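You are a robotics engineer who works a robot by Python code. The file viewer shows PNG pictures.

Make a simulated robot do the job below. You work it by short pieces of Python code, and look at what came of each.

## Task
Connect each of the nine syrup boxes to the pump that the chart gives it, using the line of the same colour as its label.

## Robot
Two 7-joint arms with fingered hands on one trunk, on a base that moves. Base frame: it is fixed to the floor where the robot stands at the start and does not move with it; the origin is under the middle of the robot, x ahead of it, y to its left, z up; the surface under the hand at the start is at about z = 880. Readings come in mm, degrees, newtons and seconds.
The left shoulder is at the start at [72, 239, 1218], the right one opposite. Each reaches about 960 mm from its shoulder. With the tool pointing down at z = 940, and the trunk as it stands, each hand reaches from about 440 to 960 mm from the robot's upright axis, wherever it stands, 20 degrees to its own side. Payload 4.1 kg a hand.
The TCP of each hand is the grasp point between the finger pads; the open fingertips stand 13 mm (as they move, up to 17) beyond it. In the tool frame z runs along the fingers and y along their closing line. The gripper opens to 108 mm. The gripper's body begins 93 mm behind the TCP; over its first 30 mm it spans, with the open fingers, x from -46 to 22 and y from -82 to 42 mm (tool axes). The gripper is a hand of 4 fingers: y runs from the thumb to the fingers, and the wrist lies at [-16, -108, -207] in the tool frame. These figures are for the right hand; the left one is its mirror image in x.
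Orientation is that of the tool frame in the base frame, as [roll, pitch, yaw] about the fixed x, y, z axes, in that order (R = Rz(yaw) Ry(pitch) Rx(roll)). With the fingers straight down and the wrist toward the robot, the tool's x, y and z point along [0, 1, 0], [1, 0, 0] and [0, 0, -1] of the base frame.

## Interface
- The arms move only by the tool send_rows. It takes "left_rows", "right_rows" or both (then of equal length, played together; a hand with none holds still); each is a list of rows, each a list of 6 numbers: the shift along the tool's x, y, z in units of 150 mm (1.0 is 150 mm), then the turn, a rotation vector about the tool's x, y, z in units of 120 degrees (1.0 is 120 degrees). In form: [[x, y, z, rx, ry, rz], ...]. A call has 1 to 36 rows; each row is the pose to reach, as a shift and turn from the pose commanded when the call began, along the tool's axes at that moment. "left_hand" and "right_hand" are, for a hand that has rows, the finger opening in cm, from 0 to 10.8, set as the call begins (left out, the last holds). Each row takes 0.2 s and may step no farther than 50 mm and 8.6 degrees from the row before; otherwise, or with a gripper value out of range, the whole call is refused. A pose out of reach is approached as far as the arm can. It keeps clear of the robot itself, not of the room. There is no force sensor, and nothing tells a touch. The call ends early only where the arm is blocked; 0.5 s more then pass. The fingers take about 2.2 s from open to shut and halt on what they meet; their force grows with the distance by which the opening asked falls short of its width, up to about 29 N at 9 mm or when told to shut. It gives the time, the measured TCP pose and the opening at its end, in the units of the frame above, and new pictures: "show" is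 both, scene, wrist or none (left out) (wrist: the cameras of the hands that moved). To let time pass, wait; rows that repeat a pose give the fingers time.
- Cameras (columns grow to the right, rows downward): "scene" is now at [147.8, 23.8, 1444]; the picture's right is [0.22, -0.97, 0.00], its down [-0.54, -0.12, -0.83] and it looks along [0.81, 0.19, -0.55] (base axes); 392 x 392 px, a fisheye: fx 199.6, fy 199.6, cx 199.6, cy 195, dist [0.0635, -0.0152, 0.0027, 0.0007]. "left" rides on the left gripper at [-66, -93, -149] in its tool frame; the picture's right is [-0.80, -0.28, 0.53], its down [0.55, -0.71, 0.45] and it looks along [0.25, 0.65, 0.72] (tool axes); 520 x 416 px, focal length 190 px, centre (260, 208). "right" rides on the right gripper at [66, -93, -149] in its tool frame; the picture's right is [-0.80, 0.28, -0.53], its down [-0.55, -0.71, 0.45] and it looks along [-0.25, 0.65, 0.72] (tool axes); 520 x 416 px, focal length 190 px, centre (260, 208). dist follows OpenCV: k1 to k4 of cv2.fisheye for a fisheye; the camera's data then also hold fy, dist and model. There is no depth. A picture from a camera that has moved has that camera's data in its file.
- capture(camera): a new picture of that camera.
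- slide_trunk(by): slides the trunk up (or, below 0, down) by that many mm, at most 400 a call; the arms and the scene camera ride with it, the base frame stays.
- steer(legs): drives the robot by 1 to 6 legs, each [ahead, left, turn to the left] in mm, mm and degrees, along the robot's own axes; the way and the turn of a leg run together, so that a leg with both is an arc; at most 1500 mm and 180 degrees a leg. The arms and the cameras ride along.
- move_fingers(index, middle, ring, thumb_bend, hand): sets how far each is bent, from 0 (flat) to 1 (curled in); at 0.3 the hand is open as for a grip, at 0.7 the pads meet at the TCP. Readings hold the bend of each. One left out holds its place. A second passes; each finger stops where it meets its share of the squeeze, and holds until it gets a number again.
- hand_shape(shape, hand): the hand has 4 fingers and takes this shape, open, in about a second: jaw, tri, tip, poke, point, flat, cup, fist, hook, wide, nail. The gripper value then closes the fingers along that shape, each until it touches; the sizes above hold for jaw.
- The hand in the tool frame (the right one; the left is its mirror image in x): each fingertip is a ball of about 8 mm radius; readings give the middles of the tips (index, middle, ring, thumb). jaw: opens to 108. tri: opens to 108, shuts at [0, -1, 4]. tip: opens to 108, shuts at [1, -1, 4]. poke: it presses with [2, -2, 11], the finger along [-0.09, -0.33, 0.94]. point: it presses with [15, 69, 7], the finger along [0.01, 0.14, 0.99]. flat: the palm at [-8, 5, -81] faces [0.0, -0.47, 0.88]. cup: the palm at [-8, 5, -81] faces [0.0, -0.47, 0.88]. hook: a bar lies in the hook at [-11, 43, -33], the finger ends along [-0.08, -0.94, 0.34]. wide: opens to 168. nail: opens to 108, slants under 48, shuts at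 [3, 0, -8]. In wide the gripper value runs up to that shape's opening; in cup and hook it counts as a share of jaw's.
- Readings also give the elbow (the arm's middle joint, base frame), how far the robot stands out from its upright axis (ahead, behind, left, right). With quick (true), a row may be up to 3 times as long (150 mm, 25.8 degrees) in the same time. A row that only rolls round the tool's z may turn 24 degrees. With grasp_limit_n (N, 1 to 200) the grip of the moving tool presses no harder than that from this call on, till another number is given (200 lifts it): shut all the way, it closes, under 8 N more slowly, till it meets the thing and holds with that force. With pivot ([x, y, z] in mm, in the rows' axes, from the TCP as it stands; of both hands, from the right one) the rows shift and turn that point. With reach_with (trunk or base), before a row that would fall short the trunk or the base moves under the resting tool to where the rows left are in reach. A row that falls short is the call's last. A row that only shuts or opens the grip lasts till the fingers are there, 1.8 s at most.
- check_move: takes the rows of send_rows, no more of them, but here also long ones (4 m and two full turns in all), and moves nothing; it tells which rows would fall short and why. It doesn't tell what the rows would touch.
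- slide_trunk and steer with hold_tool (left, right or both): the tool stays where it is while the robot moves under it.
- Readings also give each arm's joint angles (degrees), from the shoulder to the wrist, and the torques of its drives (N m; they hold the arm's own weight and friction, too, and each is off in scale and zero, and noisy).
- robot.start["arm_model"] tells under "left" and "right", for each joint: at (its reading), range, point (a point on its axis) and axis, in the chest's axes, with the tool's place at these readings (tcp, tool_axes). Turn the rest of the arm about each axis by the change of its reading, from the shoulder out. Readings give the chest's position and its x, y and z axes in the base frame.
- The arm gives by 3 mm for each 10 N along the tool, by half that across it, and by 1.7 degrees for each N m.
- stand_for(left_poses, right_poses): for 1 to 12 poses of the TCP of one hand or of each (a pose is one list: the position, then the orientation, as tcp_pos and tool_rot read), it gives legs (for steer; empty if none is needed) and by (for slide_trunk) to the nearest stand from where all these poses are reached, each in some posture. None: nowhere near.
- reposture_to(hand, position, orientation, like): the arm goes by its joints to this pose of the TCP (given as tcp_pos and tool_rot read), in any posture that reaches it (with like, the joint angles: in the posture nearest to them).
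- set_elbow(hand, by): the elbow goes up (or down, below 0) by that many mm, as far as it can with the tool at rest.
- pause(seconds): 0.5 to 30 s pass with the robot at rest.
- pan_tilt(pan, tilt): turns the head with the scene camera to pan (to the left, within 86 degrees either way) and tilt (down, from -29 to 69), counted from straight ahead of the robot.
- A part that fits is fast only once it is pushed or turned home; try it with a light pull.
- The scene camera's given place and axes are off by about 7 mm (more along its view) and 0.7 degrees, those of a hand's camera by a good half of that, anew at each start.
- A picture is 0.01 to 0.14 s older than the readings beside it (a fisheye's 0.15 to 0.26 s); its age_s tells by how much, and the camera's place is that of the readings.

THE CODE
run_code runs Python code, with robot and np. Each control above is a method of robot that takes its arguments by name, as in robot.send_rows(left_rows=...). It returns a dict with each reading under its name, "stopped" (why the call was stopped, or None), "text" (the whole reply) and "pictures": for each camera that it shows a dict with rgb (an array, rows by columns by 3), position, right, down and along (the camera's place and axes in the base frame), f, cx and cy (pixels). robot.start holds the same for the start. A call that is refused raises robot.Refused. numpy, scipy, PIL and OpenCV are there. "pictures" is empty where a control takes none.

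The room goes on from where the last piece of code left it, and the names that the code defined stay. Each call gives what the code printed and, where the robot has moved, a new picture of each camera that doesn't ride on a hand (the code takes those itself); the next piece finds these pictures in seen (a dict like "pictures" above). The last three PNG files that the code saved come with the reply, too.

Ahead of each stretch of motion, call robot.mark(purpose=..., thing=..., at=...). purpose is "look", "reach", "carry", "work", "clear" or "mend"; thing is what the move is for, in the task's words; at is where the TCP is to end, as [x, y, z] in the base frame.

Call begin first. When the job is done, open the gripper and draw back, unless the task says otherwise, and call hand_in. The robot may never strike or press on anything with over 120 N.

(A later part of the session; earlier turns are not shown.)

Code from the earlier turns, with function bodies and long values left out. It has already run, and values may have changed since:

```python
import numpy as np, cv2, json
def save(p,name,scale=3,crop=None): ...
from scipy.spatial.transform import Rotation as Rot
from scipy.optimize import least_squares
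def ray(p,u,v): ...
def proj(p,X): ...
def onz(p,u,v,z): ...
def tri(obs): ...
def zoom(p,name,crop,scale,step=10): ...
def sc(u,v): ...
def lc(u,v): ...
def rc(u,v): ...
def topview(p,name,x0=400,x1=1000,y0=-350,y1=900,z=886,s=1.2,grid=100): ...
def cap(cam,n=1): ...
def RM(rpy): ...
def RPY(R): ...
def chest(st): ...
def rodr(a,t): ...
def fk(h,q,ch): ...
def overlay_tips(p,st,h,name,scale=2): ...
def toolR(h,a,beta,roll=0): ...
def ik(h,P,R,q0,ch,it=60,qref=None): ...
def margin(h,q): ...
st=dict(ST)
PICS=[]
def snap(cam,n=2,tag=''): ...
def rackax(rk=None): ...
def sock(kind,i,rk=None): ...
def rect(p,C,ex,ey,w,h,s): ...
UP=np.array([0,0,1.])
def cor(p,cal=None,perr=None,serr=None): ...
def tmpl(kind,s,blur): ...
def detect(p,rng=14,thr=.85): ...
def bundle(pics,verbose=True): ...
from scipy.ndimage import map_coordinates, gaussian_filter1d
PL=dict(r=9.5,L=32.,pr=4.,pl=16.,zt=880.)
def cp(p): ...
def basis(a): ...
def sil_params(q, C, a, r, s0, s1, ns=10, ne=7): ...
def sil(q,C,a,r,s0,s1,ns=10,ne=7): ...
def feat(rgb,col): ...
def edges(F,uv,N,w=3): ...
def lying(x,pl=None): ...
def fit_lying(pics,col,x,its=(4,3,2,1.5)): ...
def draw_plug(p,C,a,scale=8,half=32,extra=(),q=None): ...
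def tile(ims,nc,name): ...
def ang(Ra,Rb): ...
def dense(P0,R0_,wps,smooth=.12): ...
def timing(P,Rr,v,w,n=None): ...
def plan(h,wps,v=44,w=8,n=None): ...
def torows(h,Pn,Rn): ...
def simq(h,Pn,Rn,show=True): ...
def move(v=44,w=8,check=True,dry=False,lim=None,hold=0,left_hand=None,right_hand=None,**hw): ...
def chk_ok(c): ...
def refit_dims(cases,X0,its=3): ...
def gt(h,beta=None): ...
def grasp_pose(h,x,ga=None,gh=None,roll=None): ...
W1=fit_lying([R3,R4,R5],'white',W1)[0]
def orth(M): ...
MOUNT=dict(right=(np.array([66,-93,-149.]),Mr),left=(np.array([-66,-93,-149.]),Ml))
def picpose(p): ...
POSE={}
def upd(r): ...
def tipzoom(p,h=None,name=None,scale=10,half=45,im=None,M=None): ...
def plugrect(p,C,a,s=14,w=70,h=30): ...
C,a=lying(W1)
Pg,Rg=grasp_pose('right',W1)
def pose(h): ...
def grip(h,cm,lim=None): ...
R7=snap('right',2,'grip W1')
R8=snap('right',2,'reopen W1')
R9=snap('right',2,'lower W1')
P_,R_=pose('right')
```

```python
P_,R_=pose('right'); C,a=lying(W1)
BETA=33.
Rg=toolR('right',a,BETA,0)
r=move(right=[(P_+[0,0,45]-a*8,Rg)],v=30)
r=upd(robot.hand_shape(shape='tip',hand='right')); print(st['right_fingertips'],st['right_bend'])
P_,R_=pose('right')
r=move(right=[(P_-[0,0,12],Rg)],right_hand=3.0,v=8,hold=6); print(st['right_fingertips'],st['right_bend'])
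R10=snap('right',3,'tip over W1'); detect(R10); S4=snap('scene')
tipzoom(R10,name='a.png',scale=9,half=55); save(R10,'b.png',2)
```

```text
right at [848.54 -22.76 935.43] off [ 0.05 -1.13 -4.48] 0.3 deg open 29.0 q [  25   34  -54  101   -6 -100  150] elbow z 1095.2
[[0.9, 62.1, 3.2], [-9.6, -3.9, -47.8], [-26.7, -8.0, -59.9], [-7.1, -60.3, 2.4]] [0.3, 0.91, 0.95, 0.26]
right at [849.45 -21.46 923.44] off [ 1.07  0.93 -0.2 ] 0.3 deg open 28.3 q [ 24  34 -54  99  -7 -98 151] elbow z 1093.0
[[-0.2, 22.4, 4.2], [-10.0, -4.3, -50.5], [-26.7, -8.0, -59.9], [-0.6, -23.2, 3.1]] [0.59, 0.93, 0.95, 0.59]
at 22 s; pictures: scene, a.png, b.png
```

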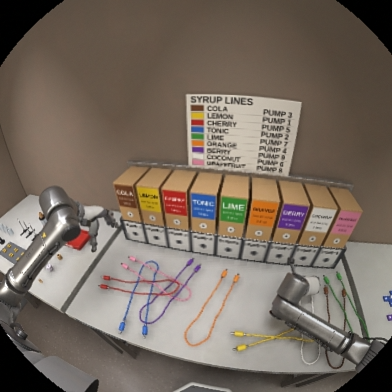

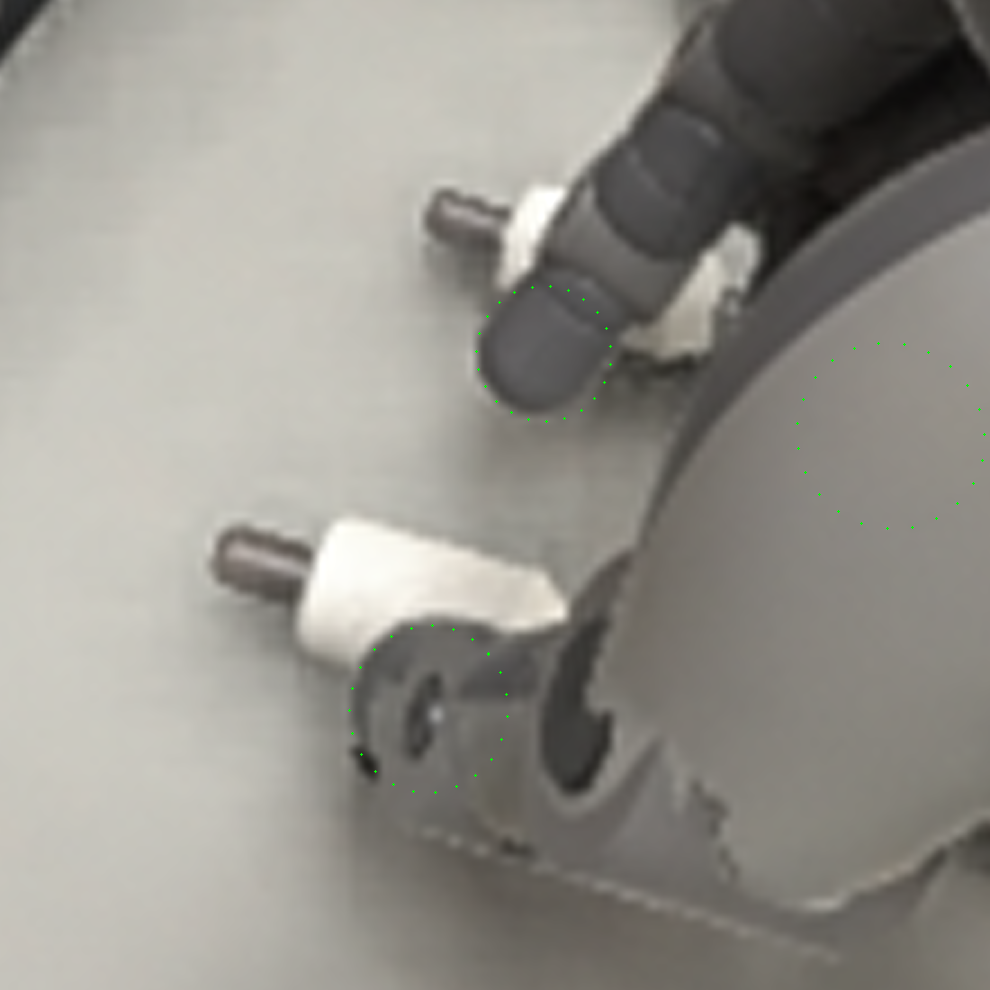

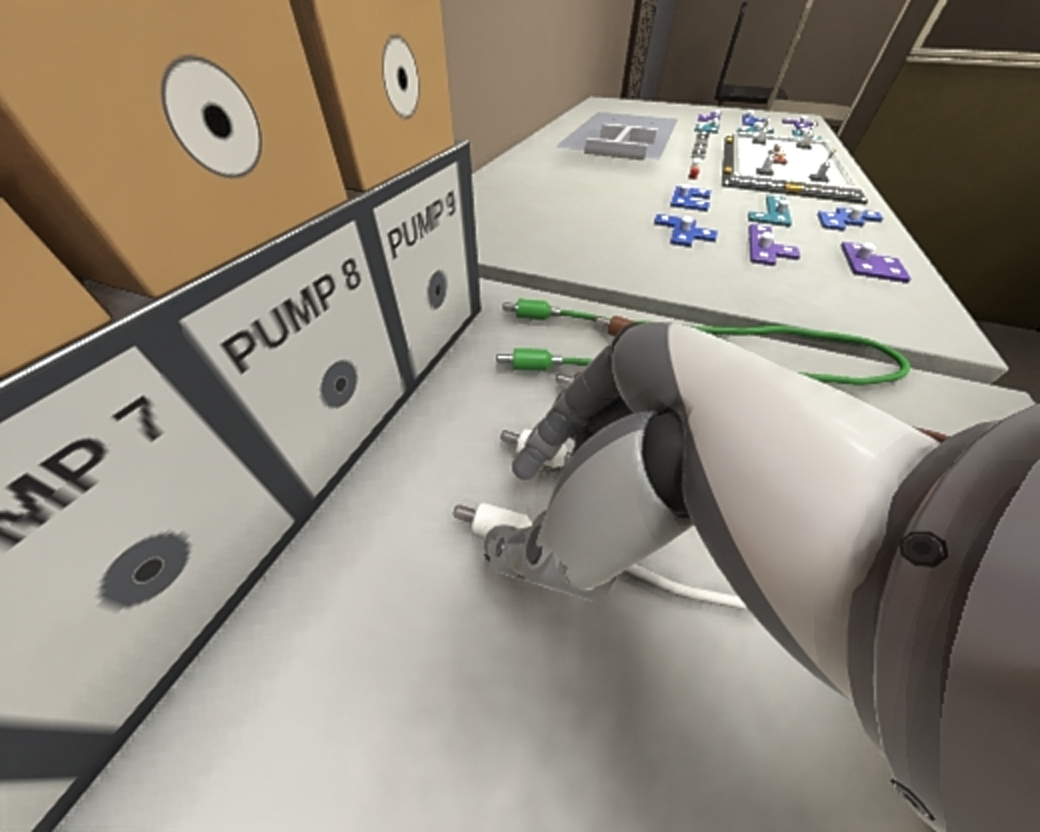

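```python
def outline(q,C,a,sp=None):
    # outline points: kinds 0 body sides, 1 front rim, 2 cone sides, 3 pin sides, 4 pin end
    r,L,pr,pl=PL['r'],PL['L'],PL['pr'],PL['pl']
    a=a/np.linalg.norm(a); w=q['position']-C; u=w-a*(w@a); d=np.linalg.norm(u); u=u/d; v=np.cross(a,u); wa=w@a
    if sp is None:
        sp=[]; h=np.arccos(r/d); hp=np.arccos(pr/d)
        for sg in(-1,1):
            for s in np.linspace(-L/2+1.5,L/2-1.5,12): sp.append((0,s,r,sg*h,0))
            for s in np.linspace(L/2+3.5+max(0,(L/2-wa)/d*r*.8),L/2+pl-2,5): sp.append((3,s,pr,sg*hp,0))
            if abs(wa+L/2)/d<.45:
                for s in(1.5,3.): sp.append((2,-L/2-s,r-s*.85,sg*np.pi/2,-.85))
            if wa<L/2:
                for t in(.62,.78,.95)+((0,.3) if (L/2-wa)/d>.12 else ()): sp.append((1,L/2,r,sg*t,0))
            else:
                for t in(.7,.85,1.): sp.append((1,L/2,r,np.pi-sg*t,0))
        for t in(-.5,0,.5): sp.append((4,L/2+pl,pr-.6,t+(0 if wa<L/2+pl else np.pi),0))
        if (-L/2-wa)/d>.45:
            for t in(-1,-.8,.8,1): sp.append((5,-L/2,r,np.pi+t,0))
        elif (wa+L/2)/d>.45:
            for t in(-1,-.8,.8,1): sp.append((5,-L/2,r,t,0))
        sp=np.array(sp)
    k=sp[:,0]; rad=np.cos(sp[:,3:4])*u+np.sin(sp[:,3:4])*v; X=C+sp[:,1:2]*a+sp[:,2:3]*rad
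    T=np.where(np.isin(k,(0,2,3))[:,None],a-sp[:,4:5]*rad,np.cross(a,rad))
    uv=proj(q,X); t=proj(q,X+T*.1)-uv; N=np.stack([t[:,1],-t[:,0]],1); N/=np.linalg.norm(N,axis=1)[:,None]
    ref=np.where((k==3)[:,None],C+sp[:,1:2]*a,C); N*=np.sign(((uv-proj(q,ref))*N).sum(1))[:,None]
    return uv,N,sp,X
def occluders(p):
    if p['cam']=='scene': return []
    h=p['cam']; P,R=picpose(p); m=np.array([1 if h=='right' else -1,1,1]); tp=np.array(p['st'][h+'_fingertips']); out=[]
    for t in np.linspace(0,1,8):
        out.append((tp[3]*(1-t)+t*m*np.array([-4,-46,-42]),8.5+3.5*t)); out.append((tp[0]*(1-t)+t*m*np.array([8,42,-38]),7.3+1.5*t))
        out.append((m*(np.array([-4,-46,-42])*(1-t)+t*np.array([0,-50,-90])),16+4*t))
    return [(P+R@c,r) for c,r in out]
def visible(p,q,X,mg=1.3):
    d=X-q['position']; D=np.linalg.norm(d,axis=1); d=d/D[:,None]; ok=np.ones(len(X),bool)
    for c,r in occluders(p):
        w=c-q['position']; s=d@w; dist=np.sqrt(np.maximum(w@w-s*s,0)); ok&=~((dist<r+mg)&(s<D+4))
    return ok
def profiles(img,uv,N,ts):
    P=uv[:,None]+N[:,None]*ts[None,:,None]
    return np.stack([map_coordinates(img[...,c],[P[...,1],P[...,0]],order=3,mode='nearest',prefilter=False) for c in range(3)],-1)
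from scipy.ndimage import spline_filter
def measure(p,q,col,C,a,w,pin=True):
    if 'spl' not in p: p['spl']=np.stack([spline_filter(p['rgb'][...,c].astype(np.float32),3,output=np.float32) for c in range(3)],-1)
    uv,N,sp,X=outline(q,C,a); ts=np.arange(-w-1.5,w+1.51,.25); pr=profiles(p['spl'],uv,N,ts)
    g=gaussian_filter1d(pr,1.6,axis=1,order=1)*4; k=sp[:,0]; isp=np.isin(k,(3,4))
    F=feat(g,col); mag=np.linalg.norm(g,axis=2)
    G=np.where(isp[:,None],np.maximum(g.mean(2),0),np.maximum(-F,0) if col=='white' else mag*np.clip(-F/(mag+1e-3)*3,0,1))
    j=(G*np.exp(-.5*(ts/(w*1.2))**2))[:,6:-6].argmax(1)+6; i=np.arange(len(j))
    for _ in range(2): j=np.clip(j+np.argmax(np.stack([G[i,j-1],G[i,j]+1e-6,G[i,j+1]],1),1)-1,5,len(ts)-6)
    den=G[i,j-1]-2*G[i,j]+G[i,j+1]; off=np.clip((G[i,j-1]-G[i,j+1])/(2*np.minimum(den,-1e-6)),-1,1)
    W=np.clip(G[i,j]/np.where(isp,25,14),0,1)*((j>6)&(j<len(ts)-7))*visible(p,q,X)*np.where(isp,.7 if pin else 0,1)*np.where(k==2,.5,1)
    return dict(q=q,E=uv+N*(ts[j]+off*.25)[:,None],N=N,W=W,sp=sp,p=p)
def ores(o,C,a): return ((outline(o['q'],C,a,o['sp'])[0]-o['E'])*o['N']).sum(1)*o['W']
def fit_lying(pics,col,x,its=(4,3,2,1.5,1.5)):
    x=np.array(x,float); qs=[cp(p) for p in pics]
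    for w in its:
        obs=[measure(p,q,col,*lying(x),w,pin=w<2.5) for p,q in zip(pics,qs)]; xp=x.copy()
        s=least_squares(lambda x:np.concatenate([ores(o,*lying(x)) for o in obs]+[(x-xp)*[.05,.05,.02]]),x,loss='soft_l1',f_scale=.3); x=s.x
    return x,float(np.sqrt((s.fun**2).sum()/sum((o['W']**2).sum() for o in obs))),obs
def draw_plug(p,C,a,scale=8,half=32,extra=(),o=None,q=None):
    q=q or cp(p); c=proj(q,C+a*6); x0,y0=int(c[0]-half),int(c[1]-half)
    M=np.array([[scale,0,(.5-x0)*scale-.5],[0,scale,(.5-y0)*scale-.5]],float)
    im=cv2.warpAffine(p['rgb'],M,(2*half*scale,2*half*scale),flags=cv2.INTER_CUBIC)
    def pt(u): return tuple(np.round(M@np.r_[u,1]).astype(int).tolist())
    for u in outline(q,C,a)[0]: cv2.circle(im,pt(u),2,(0,255,255),-1)
    if o is not None:
        for u,w in zip(o['E'],o['W']):
            if w>.2: cv2.circle(im,pt(u),1,(255,0,0),-1)
    for X in extra: cv2.drawMarker(im,pt(proj(q,X)),(0,255,0),cv2.MARKER_CROSS,11,1)
    return im
bundle(PICS,False)
W1,e,obs=fit_lying([R8,R9,R10],'white',W1); print(W1,e)
for p in [R8,R9,R10]: print(fit_lying([p],'white',W1)[:2])
tile([draw_plug(o['p'],*lying(W1),8,32,o=o) for o in obs],3,'a.png')
for k in range(5): print(k,[round(float(ores(o,*lying(W1))[o['sp'][:,0]==k].sum()/max(o['W'][o['sp'][:,0]==k].sum(),1e-3)),2) for o in obs])
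```

```text
{'x': 924.25, 'y': 303.43, 'zp': 939.84, 'zb': 1060.02, 'yaw': 7.66, 'pitch': 112.0, 'db': 0.81} sd [1.16, 0.95, 1.85, 1.85, 0.1, 0.09, 0.18]
left [4.89, 0.48, -3.63, -0.03, -0.14, 0.27] sd [1.57, 1.25, 1.79, 0.14, 0.09, 0.09]
right [1.45, -4.36, -2.35, -0.03, -0.28, -0.12] sd [0.91, 1.01, 1.8, 0.06, 0.08, 0.09]
scene [6.43, 3.2, 7.43, 0.05, -0.42, 0.46] sd [1.6, 2.3, 1.62, 0.14, 0.11, 0.07]
[859.44 -20.95  11.27] 0.28268364141958124
(array([859.54, -21.25,  11.97]), 0.34758163902290606)
(array([859.39, -20.82,  10.87]), 0.2629297740489199)
(array([859.46, -20.87,  11.24]), 0.17973345276965297)
0 [-0.22, -0.21, 0.16]
1 [-0.0, -0.05, -0.05]
2 [0.22, -0.1, -0.08]
3 [-0.03, 0.15, 0.04]
4 [0.26, 0.16, 0.09]
at 22 s; pictures: a.png
```

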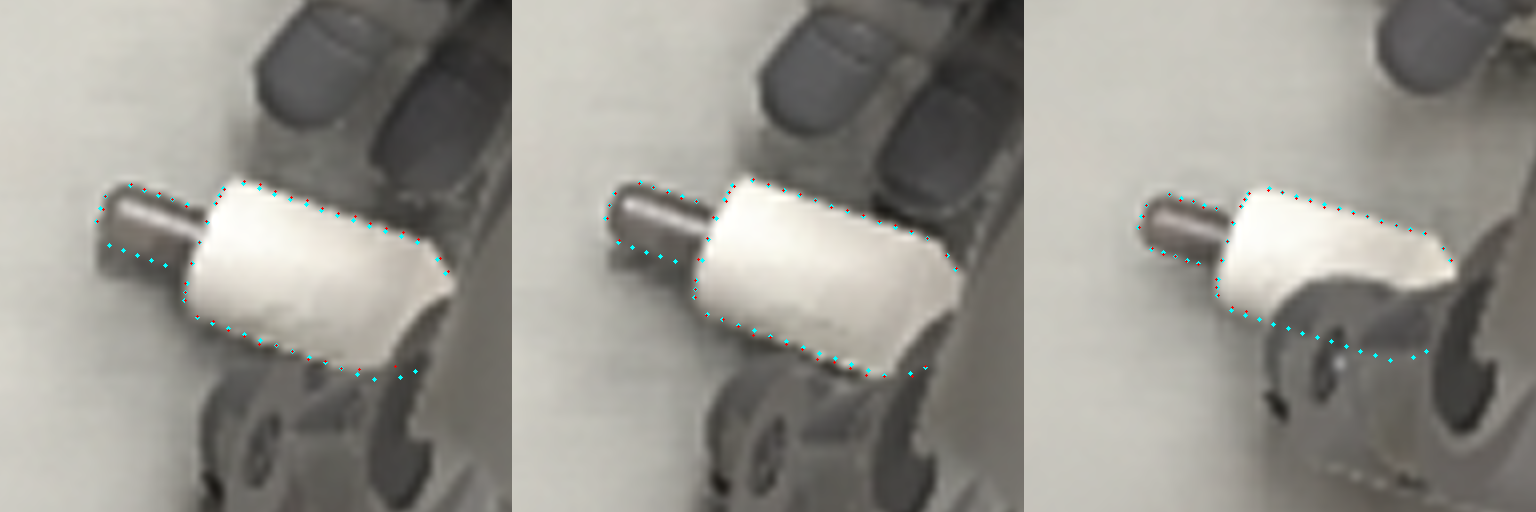

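```python
PL.update(r=8.9,zt=880.3); GA=3.8; GH=-3.6; GROLL=0
W1=fit_lying([R8,R9,R10],'white',W1)[0]
Pg,Rg=grasp_pose('right',W1); print(W1,Pg)
r=move(right=[(Pg,Rg)],v=14); print(st['right_joint torques'],st['right_fingertips'])
R11=snap('right',2,'tip at W1')
r=grip('right',0,lim=16); print(pose('right')[0],st['right_joint torques'])
R12=snap('right',2,'tip grip W1')
tile([tipzoom(R11,scale=8),tipzoom(R12,scale=8)],2,'a.png')
```

```text
[859.52 -21.11  11.23] [855.79 -21.85 892.8 ]
right at [856.11 -23.14 894.78] off [ 0.32 -1.29  1.98] 0.3 deg open 29.0 q [ 23  30 -53  93 -10 -94 151] elbow z 1077.5
[10.49, 4.98, 3.66, 3.88, -1.04, -0.44, -0.03] [[-0.2, 22.4, 4.2], [-10.0, -4.3, -50.5], [-27.0, -7.7, -60.0], [-0.6, -23.2, 3.1]]
right opening 15.7 tips [[1.7, 14.0, 3.8], [-10.6, -4.0, -55.9], [-26.8, -6.9, -65.5], [-0.3, -14.8, 3.0]] t 24.8
[855.12 -22.17 892.07] [11.77, 4.21, 3.97, 4.01, -1.34, -0.35, 0.07]
at 25 s; pictures: scene, a.png
```

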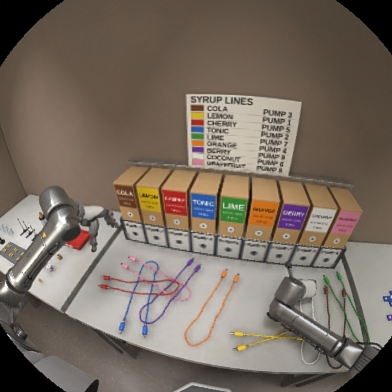

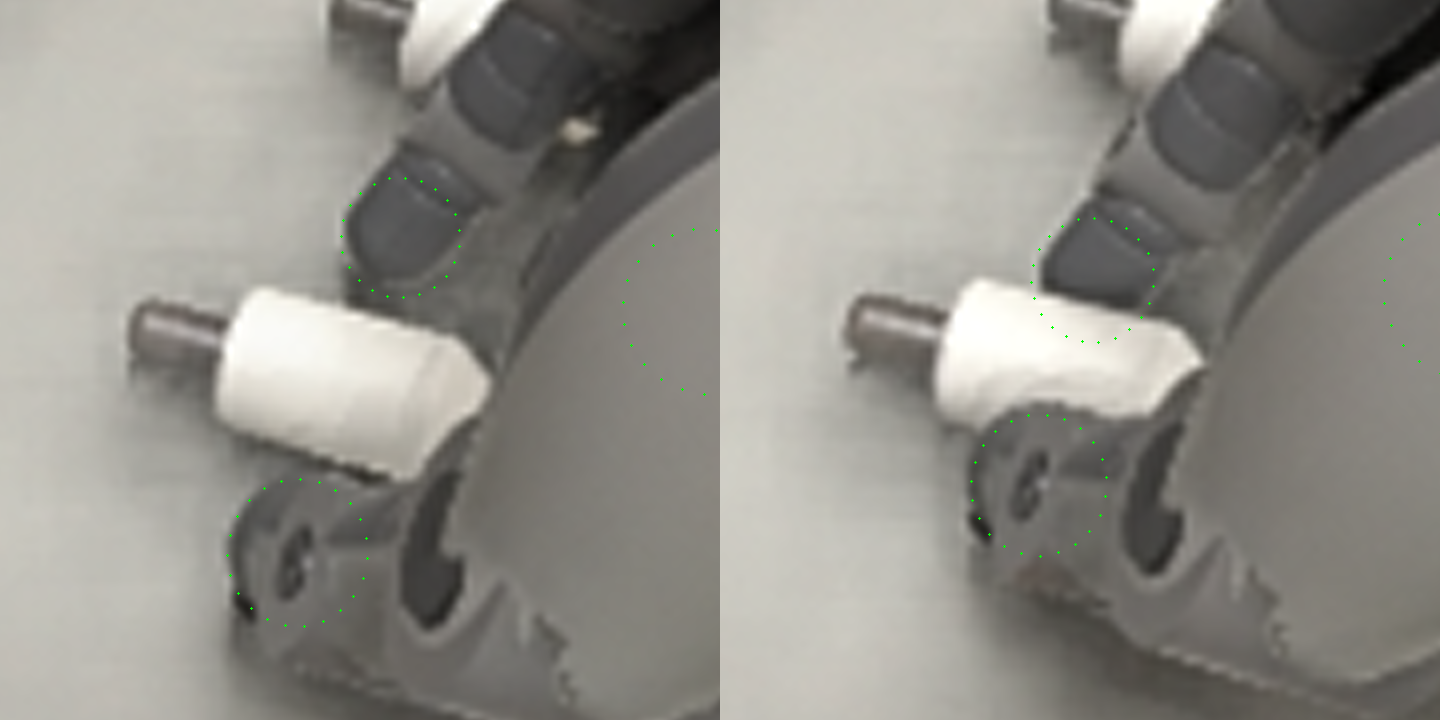

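```python
def held(z,h):
    # z: along, y, up (mm), yaw, pitch (deg) in the tool frame
    at,ut=gt(h); yt=np.array([0,1.,0]); a=at+np.tan(np.radians(z[3]))*yt+np.tan(np.radians(z[4]))*ut
    return z[0]*at+z[1]*yt+z[2]*ut,a/np.linalg.norm(a)
def toheld(h,P,R,C,a):
    at,ut=gt(h); c=R.T@(C-P); d=R.T@a
    return np.array([c@at,c[1],c@ut,np.degrees(np.arctan2(d[1],d@at)),np.degrees(np.arctan2(d@ut,d@at))])
def fit_held(pics,h,col,z0,sd,z=None,its=(3,2,1.5,1.5)):
    # pics: first is the hand's own camera, others are taken at the same rest
    P,R=picpose(pics[0]); qs=[cor(p) for p in pics]; z=np.array(z0 if z is None else z,float)
    def W(z): c,a=held(z,h); return P+R@c,R@a
    for w in its:
        obs=[measure(p,q,col,*W(z),w,pin=w<2.5) for p,q in zip(pics,qs)]
        s=least_squares(lambda z:np.concatenate([ores(o,*W(z))/.45 for o in obs]+[(z-z0)/sd]),z,loss='soft_l1',f_scale=1.); z=s.x
    rms=np.sqrt((s.fun[:-5]**2).sum()/sum((o['W']**2).sum() for o in obs))*.45
    return z,rms,obs,W(z)
P_,R_=picpose(R12); z_pre=toheld('right',P_,R_,*lying(W1)); print('as it lay',z_pre)
z0=z_pre.copy(); tp=np.array(st['right_fingertips']); z0[1]=(tp[0,1]+tp[3,1])/2
zg,e,obs,Ca=fit_held([R12],'right','white',z0,np.array([3,1,.5,3,1])); print('gripped',zg,e)
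im1=draw_plug(R12,*Ca,8,32,o=obs[0],q=obs[0]['q'])
n,l=rackax()
def ins_pose(h,z,S,gap,roll=0):
    # hand pose that puts the pin's end `gap` mm before the face, on the socket's axis
    n,l=rackax(); c,a=held(z,h); R=toolR(h,n,BETA,roll); d=R@a
    ax=np.cross(d,n); s_=np.linalg.norm(ax)
    if s_>1e-6: R=rodr(ax/s_,np.arctan2(s_,d@n))@R
    return S-n*(gap+PL['pl']+PL['L']/2)-R@c,R
S=sock('P',6); Pi,Ri=ins_pose('right',zg,S,45,10); print(Pi)
robot.mark(purpose='carry',thing='white coconut line to pump 6',at=ins_pose('right',zg,S,-14,10)[0].tolist())
P_,R_=pose('right')
wps=[(P_+[0,0,35],R_),(P_*.4+Pi*.6+[-12,0,40],Ri),(Pi,Ri)]
move(right=wps,dry=True,v=35)
tile([im1],1,'a.png')
```

```text
as it lay [ 4.52 -0.16 -2.89  0.26 -0.18]
gripped [ 3.57  0.12 -2.85 -1.4  -0.54] 0.24564231148578655
[863.65 181.98 942.65]
9 rows every row is in reach
right fingertips at the last pose, as now bent (base frame): [[869.0, 170.0, 939.0], [826.0, 176.0, 985.0], [807.0, 177.0, 984.0], [865.0, 199.0, 944.0]]
0 [855.06 -21.16 908.73] [ 16.65  20.66 -37.63  91.78 -21.52 -91.43 136.42] 0 0 elbow [ 445.46 -146.19 1043.03]
3 [850.82  54.26 949.13] [ 15.68  -4.14 -18.28  90.18 -39.44 -90.05 120.06] 0 0 elbow [ 415.99    5.27 1025.03]
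6 [856.26 142.81 952.13] [ 21.2  -11.34 -20.23  81.25 -41.32 -92.23 127.91] 0 0 elbow [ 434.2    60.2  1044.96]
8 [863.65 181.98 942.65] [ 24.8  -12.66 -22.76  73.89 -40.27 -91.98 133.68] 0 0 elbow [ 449.44   74.95 1056.56]
at 25 s; pictures: scene, a.png
```

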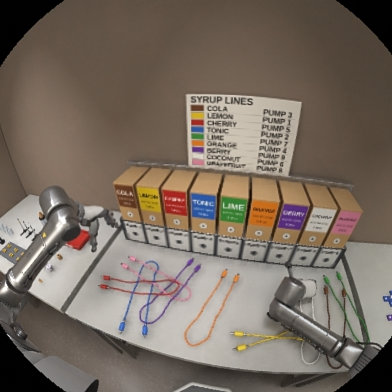

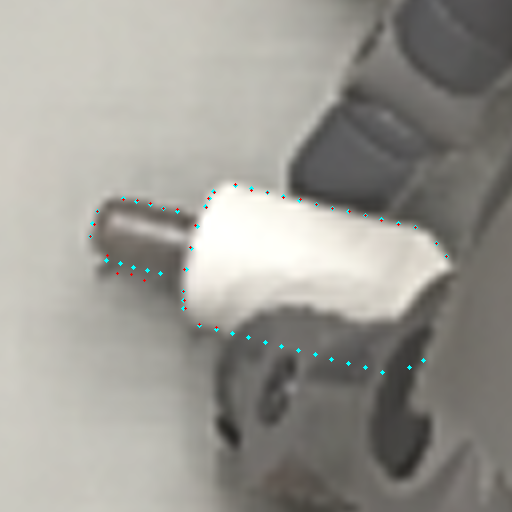

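```python
Pi,Ri=ins_pose('right',zg,S,45,20)
wps=[(P_+[0,0,35],R_),(P_*.4+Pi*.6+[-12,0,40],Ri),(Pi,Ri)]
r=move(right=wps,v=35); print(st['right_fingertips'])
R13=snap('right',3,'before P6'); print(detect(R13).keys()); S5=snap('scene'); L5=snap('left')
z1,e,obs,Ca=fit_held([R13],'right','white',zg,np.array([3,.7,.7,1.5,4])); print('carried',z1,e)
tile([draw_plug(R13,*Ca,10,40,o=obs[0],q=obs[0]['q'])],1,'a.png'); save(R13,'b.png',2); save(S5,'c.png',4,(100,170,392,392))
```

```text
right at [864.23 182.82 943.08] off [0.52 1.31 0.52] 0.4 deg open 12.0 q [  30    6  -43   86   -9 -100  154] elbow z 1064.9
[[2.3, 5.8, 1.8], [-8.9, -3.7, -63.5], [-27.3, -4.1, -70.4], [1.8, -7.9, 1.0]]
dict_keys([('P', 5), ('P', 6), ('P', 7), ('P', 8), ('P', 9), ('B', 6)])
carried [ 5.5  -0.01 -2.92 -1.37 -0.46] 0.8571923709578261
at 28 s; pictures: scene, a.png, b.png, c.png
```

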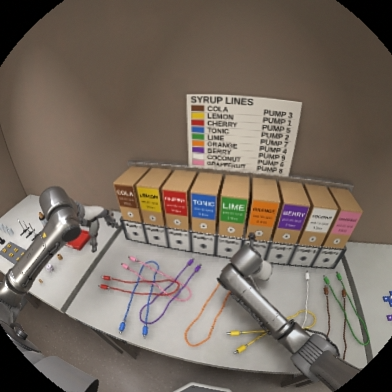

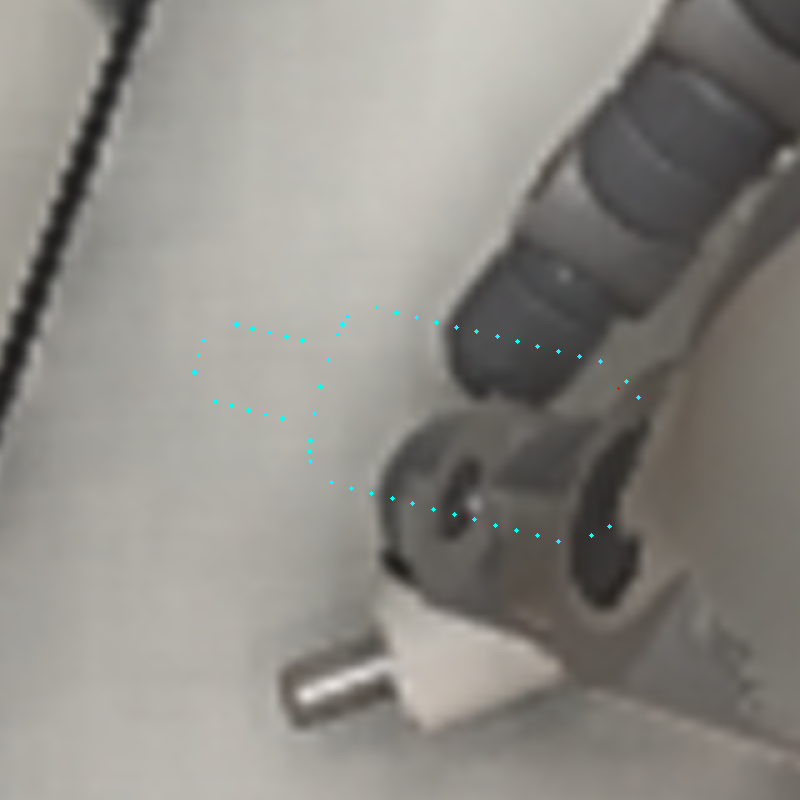

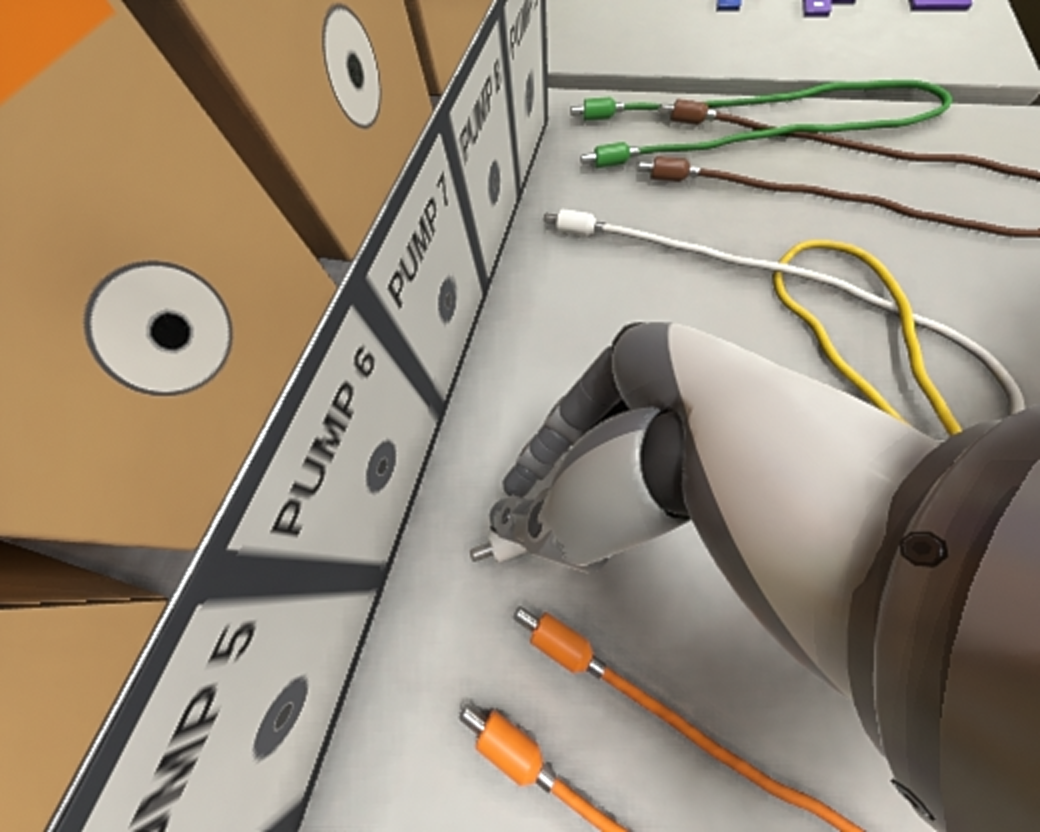

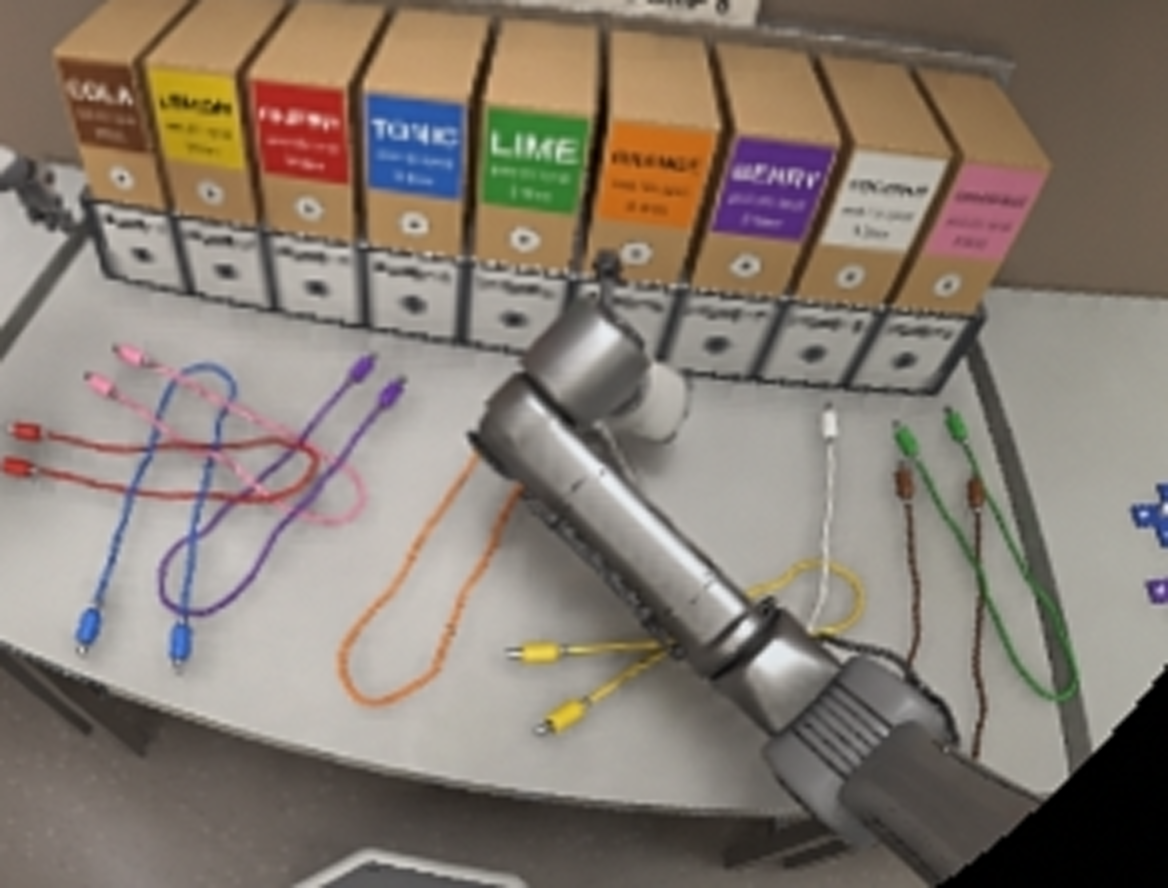

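```python
R13['det'].pop(('B',6),None); detect(S5); detect(L5)
bundle(PICS,False)
g=onz(cp(R13),253,272,889); g2=onz(cp(R13),237,277,889); print(g,g2,np.degrees(np.arctan2(*(g2-g)[1::-1])))
def hand_spheres(h,tips=None):
    m=np.array([1 if h=='right' else -1,1,1]); tp=np.array(st[h+'_fingertips'] if tips is None else tips)*m
    S_=[((-12,15,-95),33),((-12,-15,-110),36),((-12,-45,-125),38),((-16,-75,-163),42),((-16,-108,-207),55),((69,-100,-156),16),((45,-90,-158),10)]
    for t in np.linspace(0,1,4):
        S_.append((tp[3]*(1-t)+t*np.array([-4,-46,-42]),8+5*t))
        for k,x in ((0,9),(1,-10),(2,-28)):
            kn=np.array([x,42,-38]) if tp[k][2]>-30 else np.array([x,33,-24])
            S_.append((tp[k]*(1-t)+t*kn,8+2*t))
    S_+=[((-2,-50,-70),19),((9,36,-62),11),((-10,36,-62),11),((-28,36,-62),11)]
    return np.array([np.array(c)*m for c,r in S_]),np.array([r for c,r in S_],float)
def arm_spheres(h,P,R,q,ch,tips=None):
    c,r=hand_spheres(h,tips); c=P+c@R.T; p,_,pts,axs=fk(h,q,ch); d=P-p
    w=pts[5]+d; sg=np.sign((pts[4]-pts[5])@axs[5]+1e-9); cs=[];rs=[]
    for t in np.linspace(0,1,6): cs.append(pts[3]*(1-t)+t*w); rs.append(62+18*t)
    for t in np.linspace(0,1,5): cs.append(pts[1]*(1-t)+t*pts[3]); rs.append(60)
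    return np.vstack([c,cs]),np.r_[r,rs]
def clear_env(c,r):
    n,l=rackax(); d=c-sock('P',5); dn=-(d@n); dl=np.maximum(np.abs(d@l)-515,0); dz=np.maximum(c[:,2]-1245,0)
    rack=np.sqrt(np.maximum(dn,0)**2+dl**2+dz**2)-r
    table=np.sqrt(np.maximum(dn-475,0)**2+np.maximum(c[:,2]-880,0)**2)-r
    return rack,table
def clear_pair(A,B): return (np.linalg.norm(A[0][:,None]-B[0][None],axis=2)-A[1][:,None]-B[1][None]).min()
def campose(h,P,R):
    t,Mm=MOUNT[h]; M=R@Mm
    return dict(cam=h,position=P+R@t,right=M[:,0],down=M[:,1],along=M[:,2],f=189.5,cx=260.,cy=208.)
def blocked(cam,X,S_):
    d=X-cam; D=np.linalg.norm(d); d=d/D; w=S_[0]-cam; s=w@d; dist=np.sqrt(np.maximum((w*w).sum(1)-s*s,0))
    m=(s>25)&(s<D-12); return (dist-S_[1])[m].min() if m.any() else 99
def find_view(h,targets,others,N=4000,seed=0,q0=None,want=None,tips=None,top=4,tclear=45,rclear=55):
    rs=np.random.RandomState(seed); ch=chest(st); n,l=rackax(); T=np.mean(targets,0); out=[]; sg=1 if h=='left' else -1
    hs=hand_spheres(h,tips); Pc,Rc=pose(h); q0=np.array(st[h+'_joint angles']) if q0 is None else q0
    for i in range(N):
        cam=T+sg*l*rs.uniform(170,380)-n*rs.uniform(30,220)+UP*rs.uniform(20,200)
        R=Rot.from_euler('z',rs.uniform(-110,10)*sg,degrees=True).as_matrix()@RM([180,0,97.6])@Rot.from_rotvec(np.radians([rs.uniform(-45,10),rs.uniform(-50,50),0])).as_matrix()
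        P=cam-R@MOUNT[h][0]; q=campose(h,P,R); uv=np.atleast_2d(proj(q,np.array(targets)))
        if uv[:,0].min()<40 or uv[:,0].max()>480 or uv[:,1].min()<35 or uv[:,1].max()>380 or ((np.array(targets)-cam)@q['along']).min()<50: continue
        c=P+hs[0]@R.T; ra,ta=clear_env(c,hs[1])
        if ra.min()<rclear or ta.min()<tclear: continue
        if min(blocked(cam,X,(c,hs[1])) for X in targets)<12: continue
        if min(clear_pair((c,hs[1]),o) for o in others)<35: continue
        d=T-cam; D=np.linalg.norm(d); res=(d@q['along'])/189.5; d/=D
        out.append((res*(1+1.5*abs(d@n))*(1+1.5*d[2]**2)+ang(R,Rc)/250,P,R,cam,res,d))
    out.sort(key=lambda o:o[0]); good=[]
    for o in out[:40]:
        q,e,er,pts=ik(h,o[1],o[2],q0,ch,it=30)
        if e>2 or er>1 or margin(h,q).min()<8: continue
        A=arm_spheres(h,o[1],o[2],q,ch,tips); ra,ta=clear_env(*A)
        if ta.min()<tclear-10 or min(clear_pair(A,b) for b in others)<30: continue
        good.append(o+(q,)); print('score %.2f'%o[0],o[1],RPY(o[2]),'cam',o[3],'mm/px %.2f'%o[4],'dir',o[5],np.round(q))
        if len(good)>=top: break
    return good
Wx=np.array([g[0]-2,g[1]-2,45]); Wx,e,obs=fit_lying([R13],'white',Wx); print(Wx,e)
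tile([draw_plug(R13,*lying(Wx),10,30,o=obs[0])],1,'a.png')
ch=chest(st); qr=np.array(st['right_joint angles']); BETA=30.
Pg,Rg=grasp_pose('right',Wx); qg,e,er,_=ik('right',Pg,Rg,qr,ch); print('regrasp',qg,e,er)
Pi,Ri=ins_pose('right',zg,sock('P',6),0,10); qi=ik('right',Pi,Ri,qr,ch)[0]
others=[arm_spheres('right',Pg,Rg,qg,ch),arm_spheres('right',Pi,Ri,qi,ch),arm_spheres('right',*pose('right'),qr,ch)]
print('regrasp clearance',[x.min() for x in clear_env(*others[0])])
G=find_view('left',[sock('P',6),lying(Wx)[0]],others,N=30000)
```

```text
{'x': 924.78, 'y': 302.58, 'zp': 938.98, 'zb': 1059.08, 'yaw': 7.61, 'pitch': 111.98, 'db': 0.82} sd [0.94, 0.7, 1.13, 1.12, 0.07, 0.09, 0.17]
left [5.29, 0.38, -2.63, 0.01, -0.07, 0.36] sd [1.08, 1.1, 1.27, 0.12, 0.07, 0.07]
right [1.34, -4.19, -1.04, -0.04, -0.25, -0.08] sd [0.83, 0.71, 1.09, 0.05, 0.07, 0.08]
scene [6.59, 3.8, 8.38, 0.04, -0.37, 0.48] sd [1.35, 1.93, 1.2, 0.12, 0.09, 0.06]
[869.02 202.4  889.  ] [884.88 214.74 889.  ] 37.88487415956643
[865.77 197.87  41.16] 0.3624175749241612
regrasp [ 20.05   0.69 -36.42  78.31 -29.99 -73.6  113.06] 2.842170943040401e-14 2.746795569554599e-14
regrasp clearance [np.float64(51.64903906440952), np.float64(4.391154273187908)]
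score 3.75 [829.57 366.5  987.76] [132.37 -26.66  26.43] cam [687.1  488.6  986.49] mm/px 1.87 dir [ 0.58 -0.79 -0.19] [ 48.  51. -89.  86.  40.  36.  -6.]
score 3.81 [768.11 445.52 948.01] [-177.28   -9.16   69.24] cam [ 656.11  392.2  1088.78] mm/px 1.43 dir [ 0.68 -0.55 -0.48] [ 25.  39. -46. 110.  22. -69.  28.]
score 3.83 [824.4  375.28 965.09] [144.61 -28.21  10.76] cam [705.6  517.72 993.46] mm/px 2.02 dir [ 0.51 -0.84 -0.21] [  26.   30.  -20.   84.  104.  -61. -100.]
score 3.89 [ 809.97  418.4  1000.24] [124.27 -42.11  33.67] cam [667.99 534.7  961.21] mm/px 2.03 dir [ 0.56 -0.82 -0.11] [ 37.  55. -77.  87.  32.  42. -19.]
at 28 s; pictures: a.png
```

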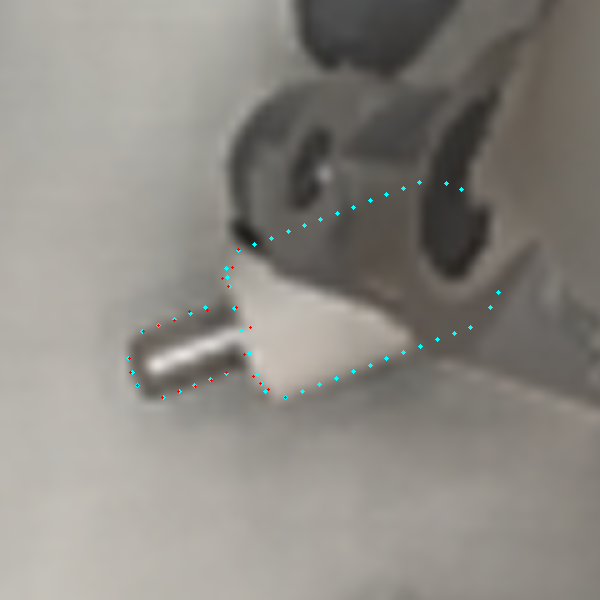

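```python
BETA=27.; GA=3.8; GH=-3.6; GROLL=-1
Pg,Rg=grasp_pose('right',Wx); C,a=lying(Wx)
robot.mark(purpose='mend',thing='white coconut line, dropped connector',at=Pg.tolist())
r=move(right=[(Pg+[0,0,26]-a*8,Rg)],right_hand=3.0,v=30)
R14=snap('right',2,'over W1b'); detect(R14)
Wx,e,obs=fit_lying([R13,R14],'white',Wx); print(Wx,e,fit_lying([R14],'white',Wx)[:2])
Pg,Rg=grasp_pose('right',Wx)
r=move(right=[(Pg,Rg)],v=14); print(st['right_joint torques'],st['right_fingertips'])
R15=snap('right',2,'at W1b')
Wx,e,obs=fit_lying([R14,R15],'white',Wx); print(Wx,e,'in tool',toheld('right',*pose('right'),*lying(Wx)))
tile([draw_plug(o['p'],*lying(Wx),9,36,o=o) for o in obs],2,'a.png')
```

```text
right at [858.8  189.84 919.08] off [ 1.95 -0.3   0.28] 0.3 deg open 28.9 q [ 32  17 -59  88 -10 -88 129] elbow z 1080.1
[867.16 199.38  40.88] 0.5177076322395451 (array([867.3 , 199.55,  41.35]), 0.32911818676917115)
right at [863.19 195.85 894.01] off [-1.05 -1.1   1.21] 0.2 deg open 28.9 q [ 33  15 -60  82 -10 -85 132] elbow z 1078.8
[12.07, -0.08, 2.94, 2.92, -0.51, -0.34, -0.13] [[-0.8, 23.0, 3.7], [-8.3, -3.8, -51.3], [-26.1, -7.5, -60.1], [-1.3, -22.7, 3.3]]
[866.41 198.88  41.33] 0.44348317707699847 in tool [ 4.41 -0.27 -4.81 -0.57 -0.08]
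at 31 s; pictures: scene, a.png
```

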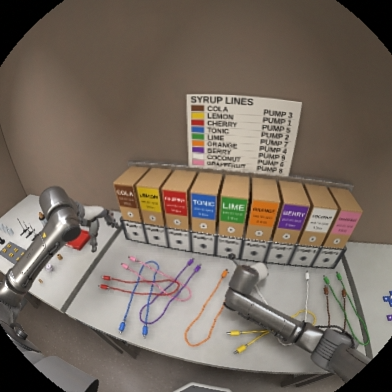

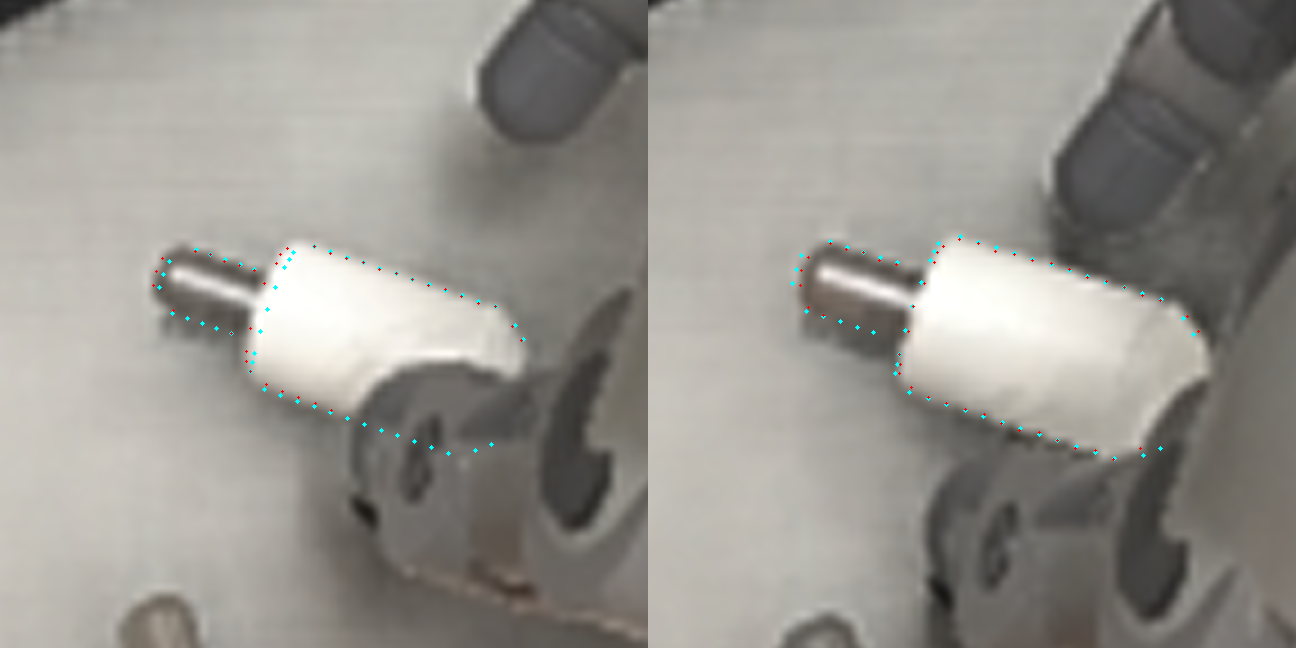

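```python
P_,R_=pose('right')
r=move(right=[(P_-[0,0,1.5],R_)],v=14); print(st['right_joint torques'])
r=grip('right',0,lim=7); print(pose('right')[0],st['right_joint torques'])
R16=snap('right',1,'grip W1b')
z_pre=toheld('right',*pose('right'),*lying(Wx)); print('as it lay',z_pre)
zg,e,obs,Ca=fit_held([R16],'right','white',z_pre,np.array([3,1,.5,3,1])); print('gripped',zg,e)
P_,R_=pose('right')
r=move(right=[(P_+[0,0,10],R_)],v=8); ims=[tipzoom(R16,scale=6,half=40)]
for k in range(3):
    p=snap('right',1,'lifted'); z,e,obs,Ca=fit_held([p],'right','white',zg,np.array([3,.5,3,2,4])); print(st['time_s'],z,e,st['right_opening'],st['right_fingertips'][0],st['right_fingertips'][3])
    ims.append(tipzoom(p,scale=6,half=40))
    if k<2: upd(robot.pause(seconds=1.5))
tile(ims,2,'a.png')
```

```text
right at [863.83 195.9  892.67] off [0.64 0.06 0.17] 0.3 deg open 31.3 q [ 33  15 -60  82 -10 -84 132] elbow z 1077.6
[10.88, 0.09, 2.63, 2.21, -0.21, -0.28, -0.19]
right opening 11.3 tips [[0.6, 10.7, 4.4], [-8.8, -3.3, -54.6], [-26.9, -6.7, -63.1], [-0.6, -17.6, 2.6]] t 33.0
[862.6  197.72 895.24] [10.68, 1.16, 2.62, 1.55, -0.37, -0.8, -0.21]
as it lay [ 3.62  1.54 -6.07 -0.54 -0.27]
gripped [ 3.75 -1.25 -6.22 -2.21 -0.73] 0.18730527097065913
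right at [863.79 196.5  901.52] off [ 1.19 -1.22 -3.71] 0.3 deg open 11.9 q [ 33  15 -60  83 -10 -86 131] elbow z 1080.0
34.1 [ 3.66 -1.19 -5.8  -0.75 -1.8 ] 0.2936104169537023 11.9 [0.8, 11.7, 3.8] [0.0, -17.0, 4.0]
35.6 [ 3.66 -1.19 -5.81 -0.77 -1.75] 0.297287344246553 11.9 [0.8, 11.7, 3.8] [0.0, -17.0, 4.0]
37.1 [ 3.66 -1.19 -5.8  -0.75 -1.87] 0.31681294299485985 11.9 [0.8, 11.7, 3.8] [0.0, -17.0, 4.0]
at 37 s; pictures: scene, a.png
```

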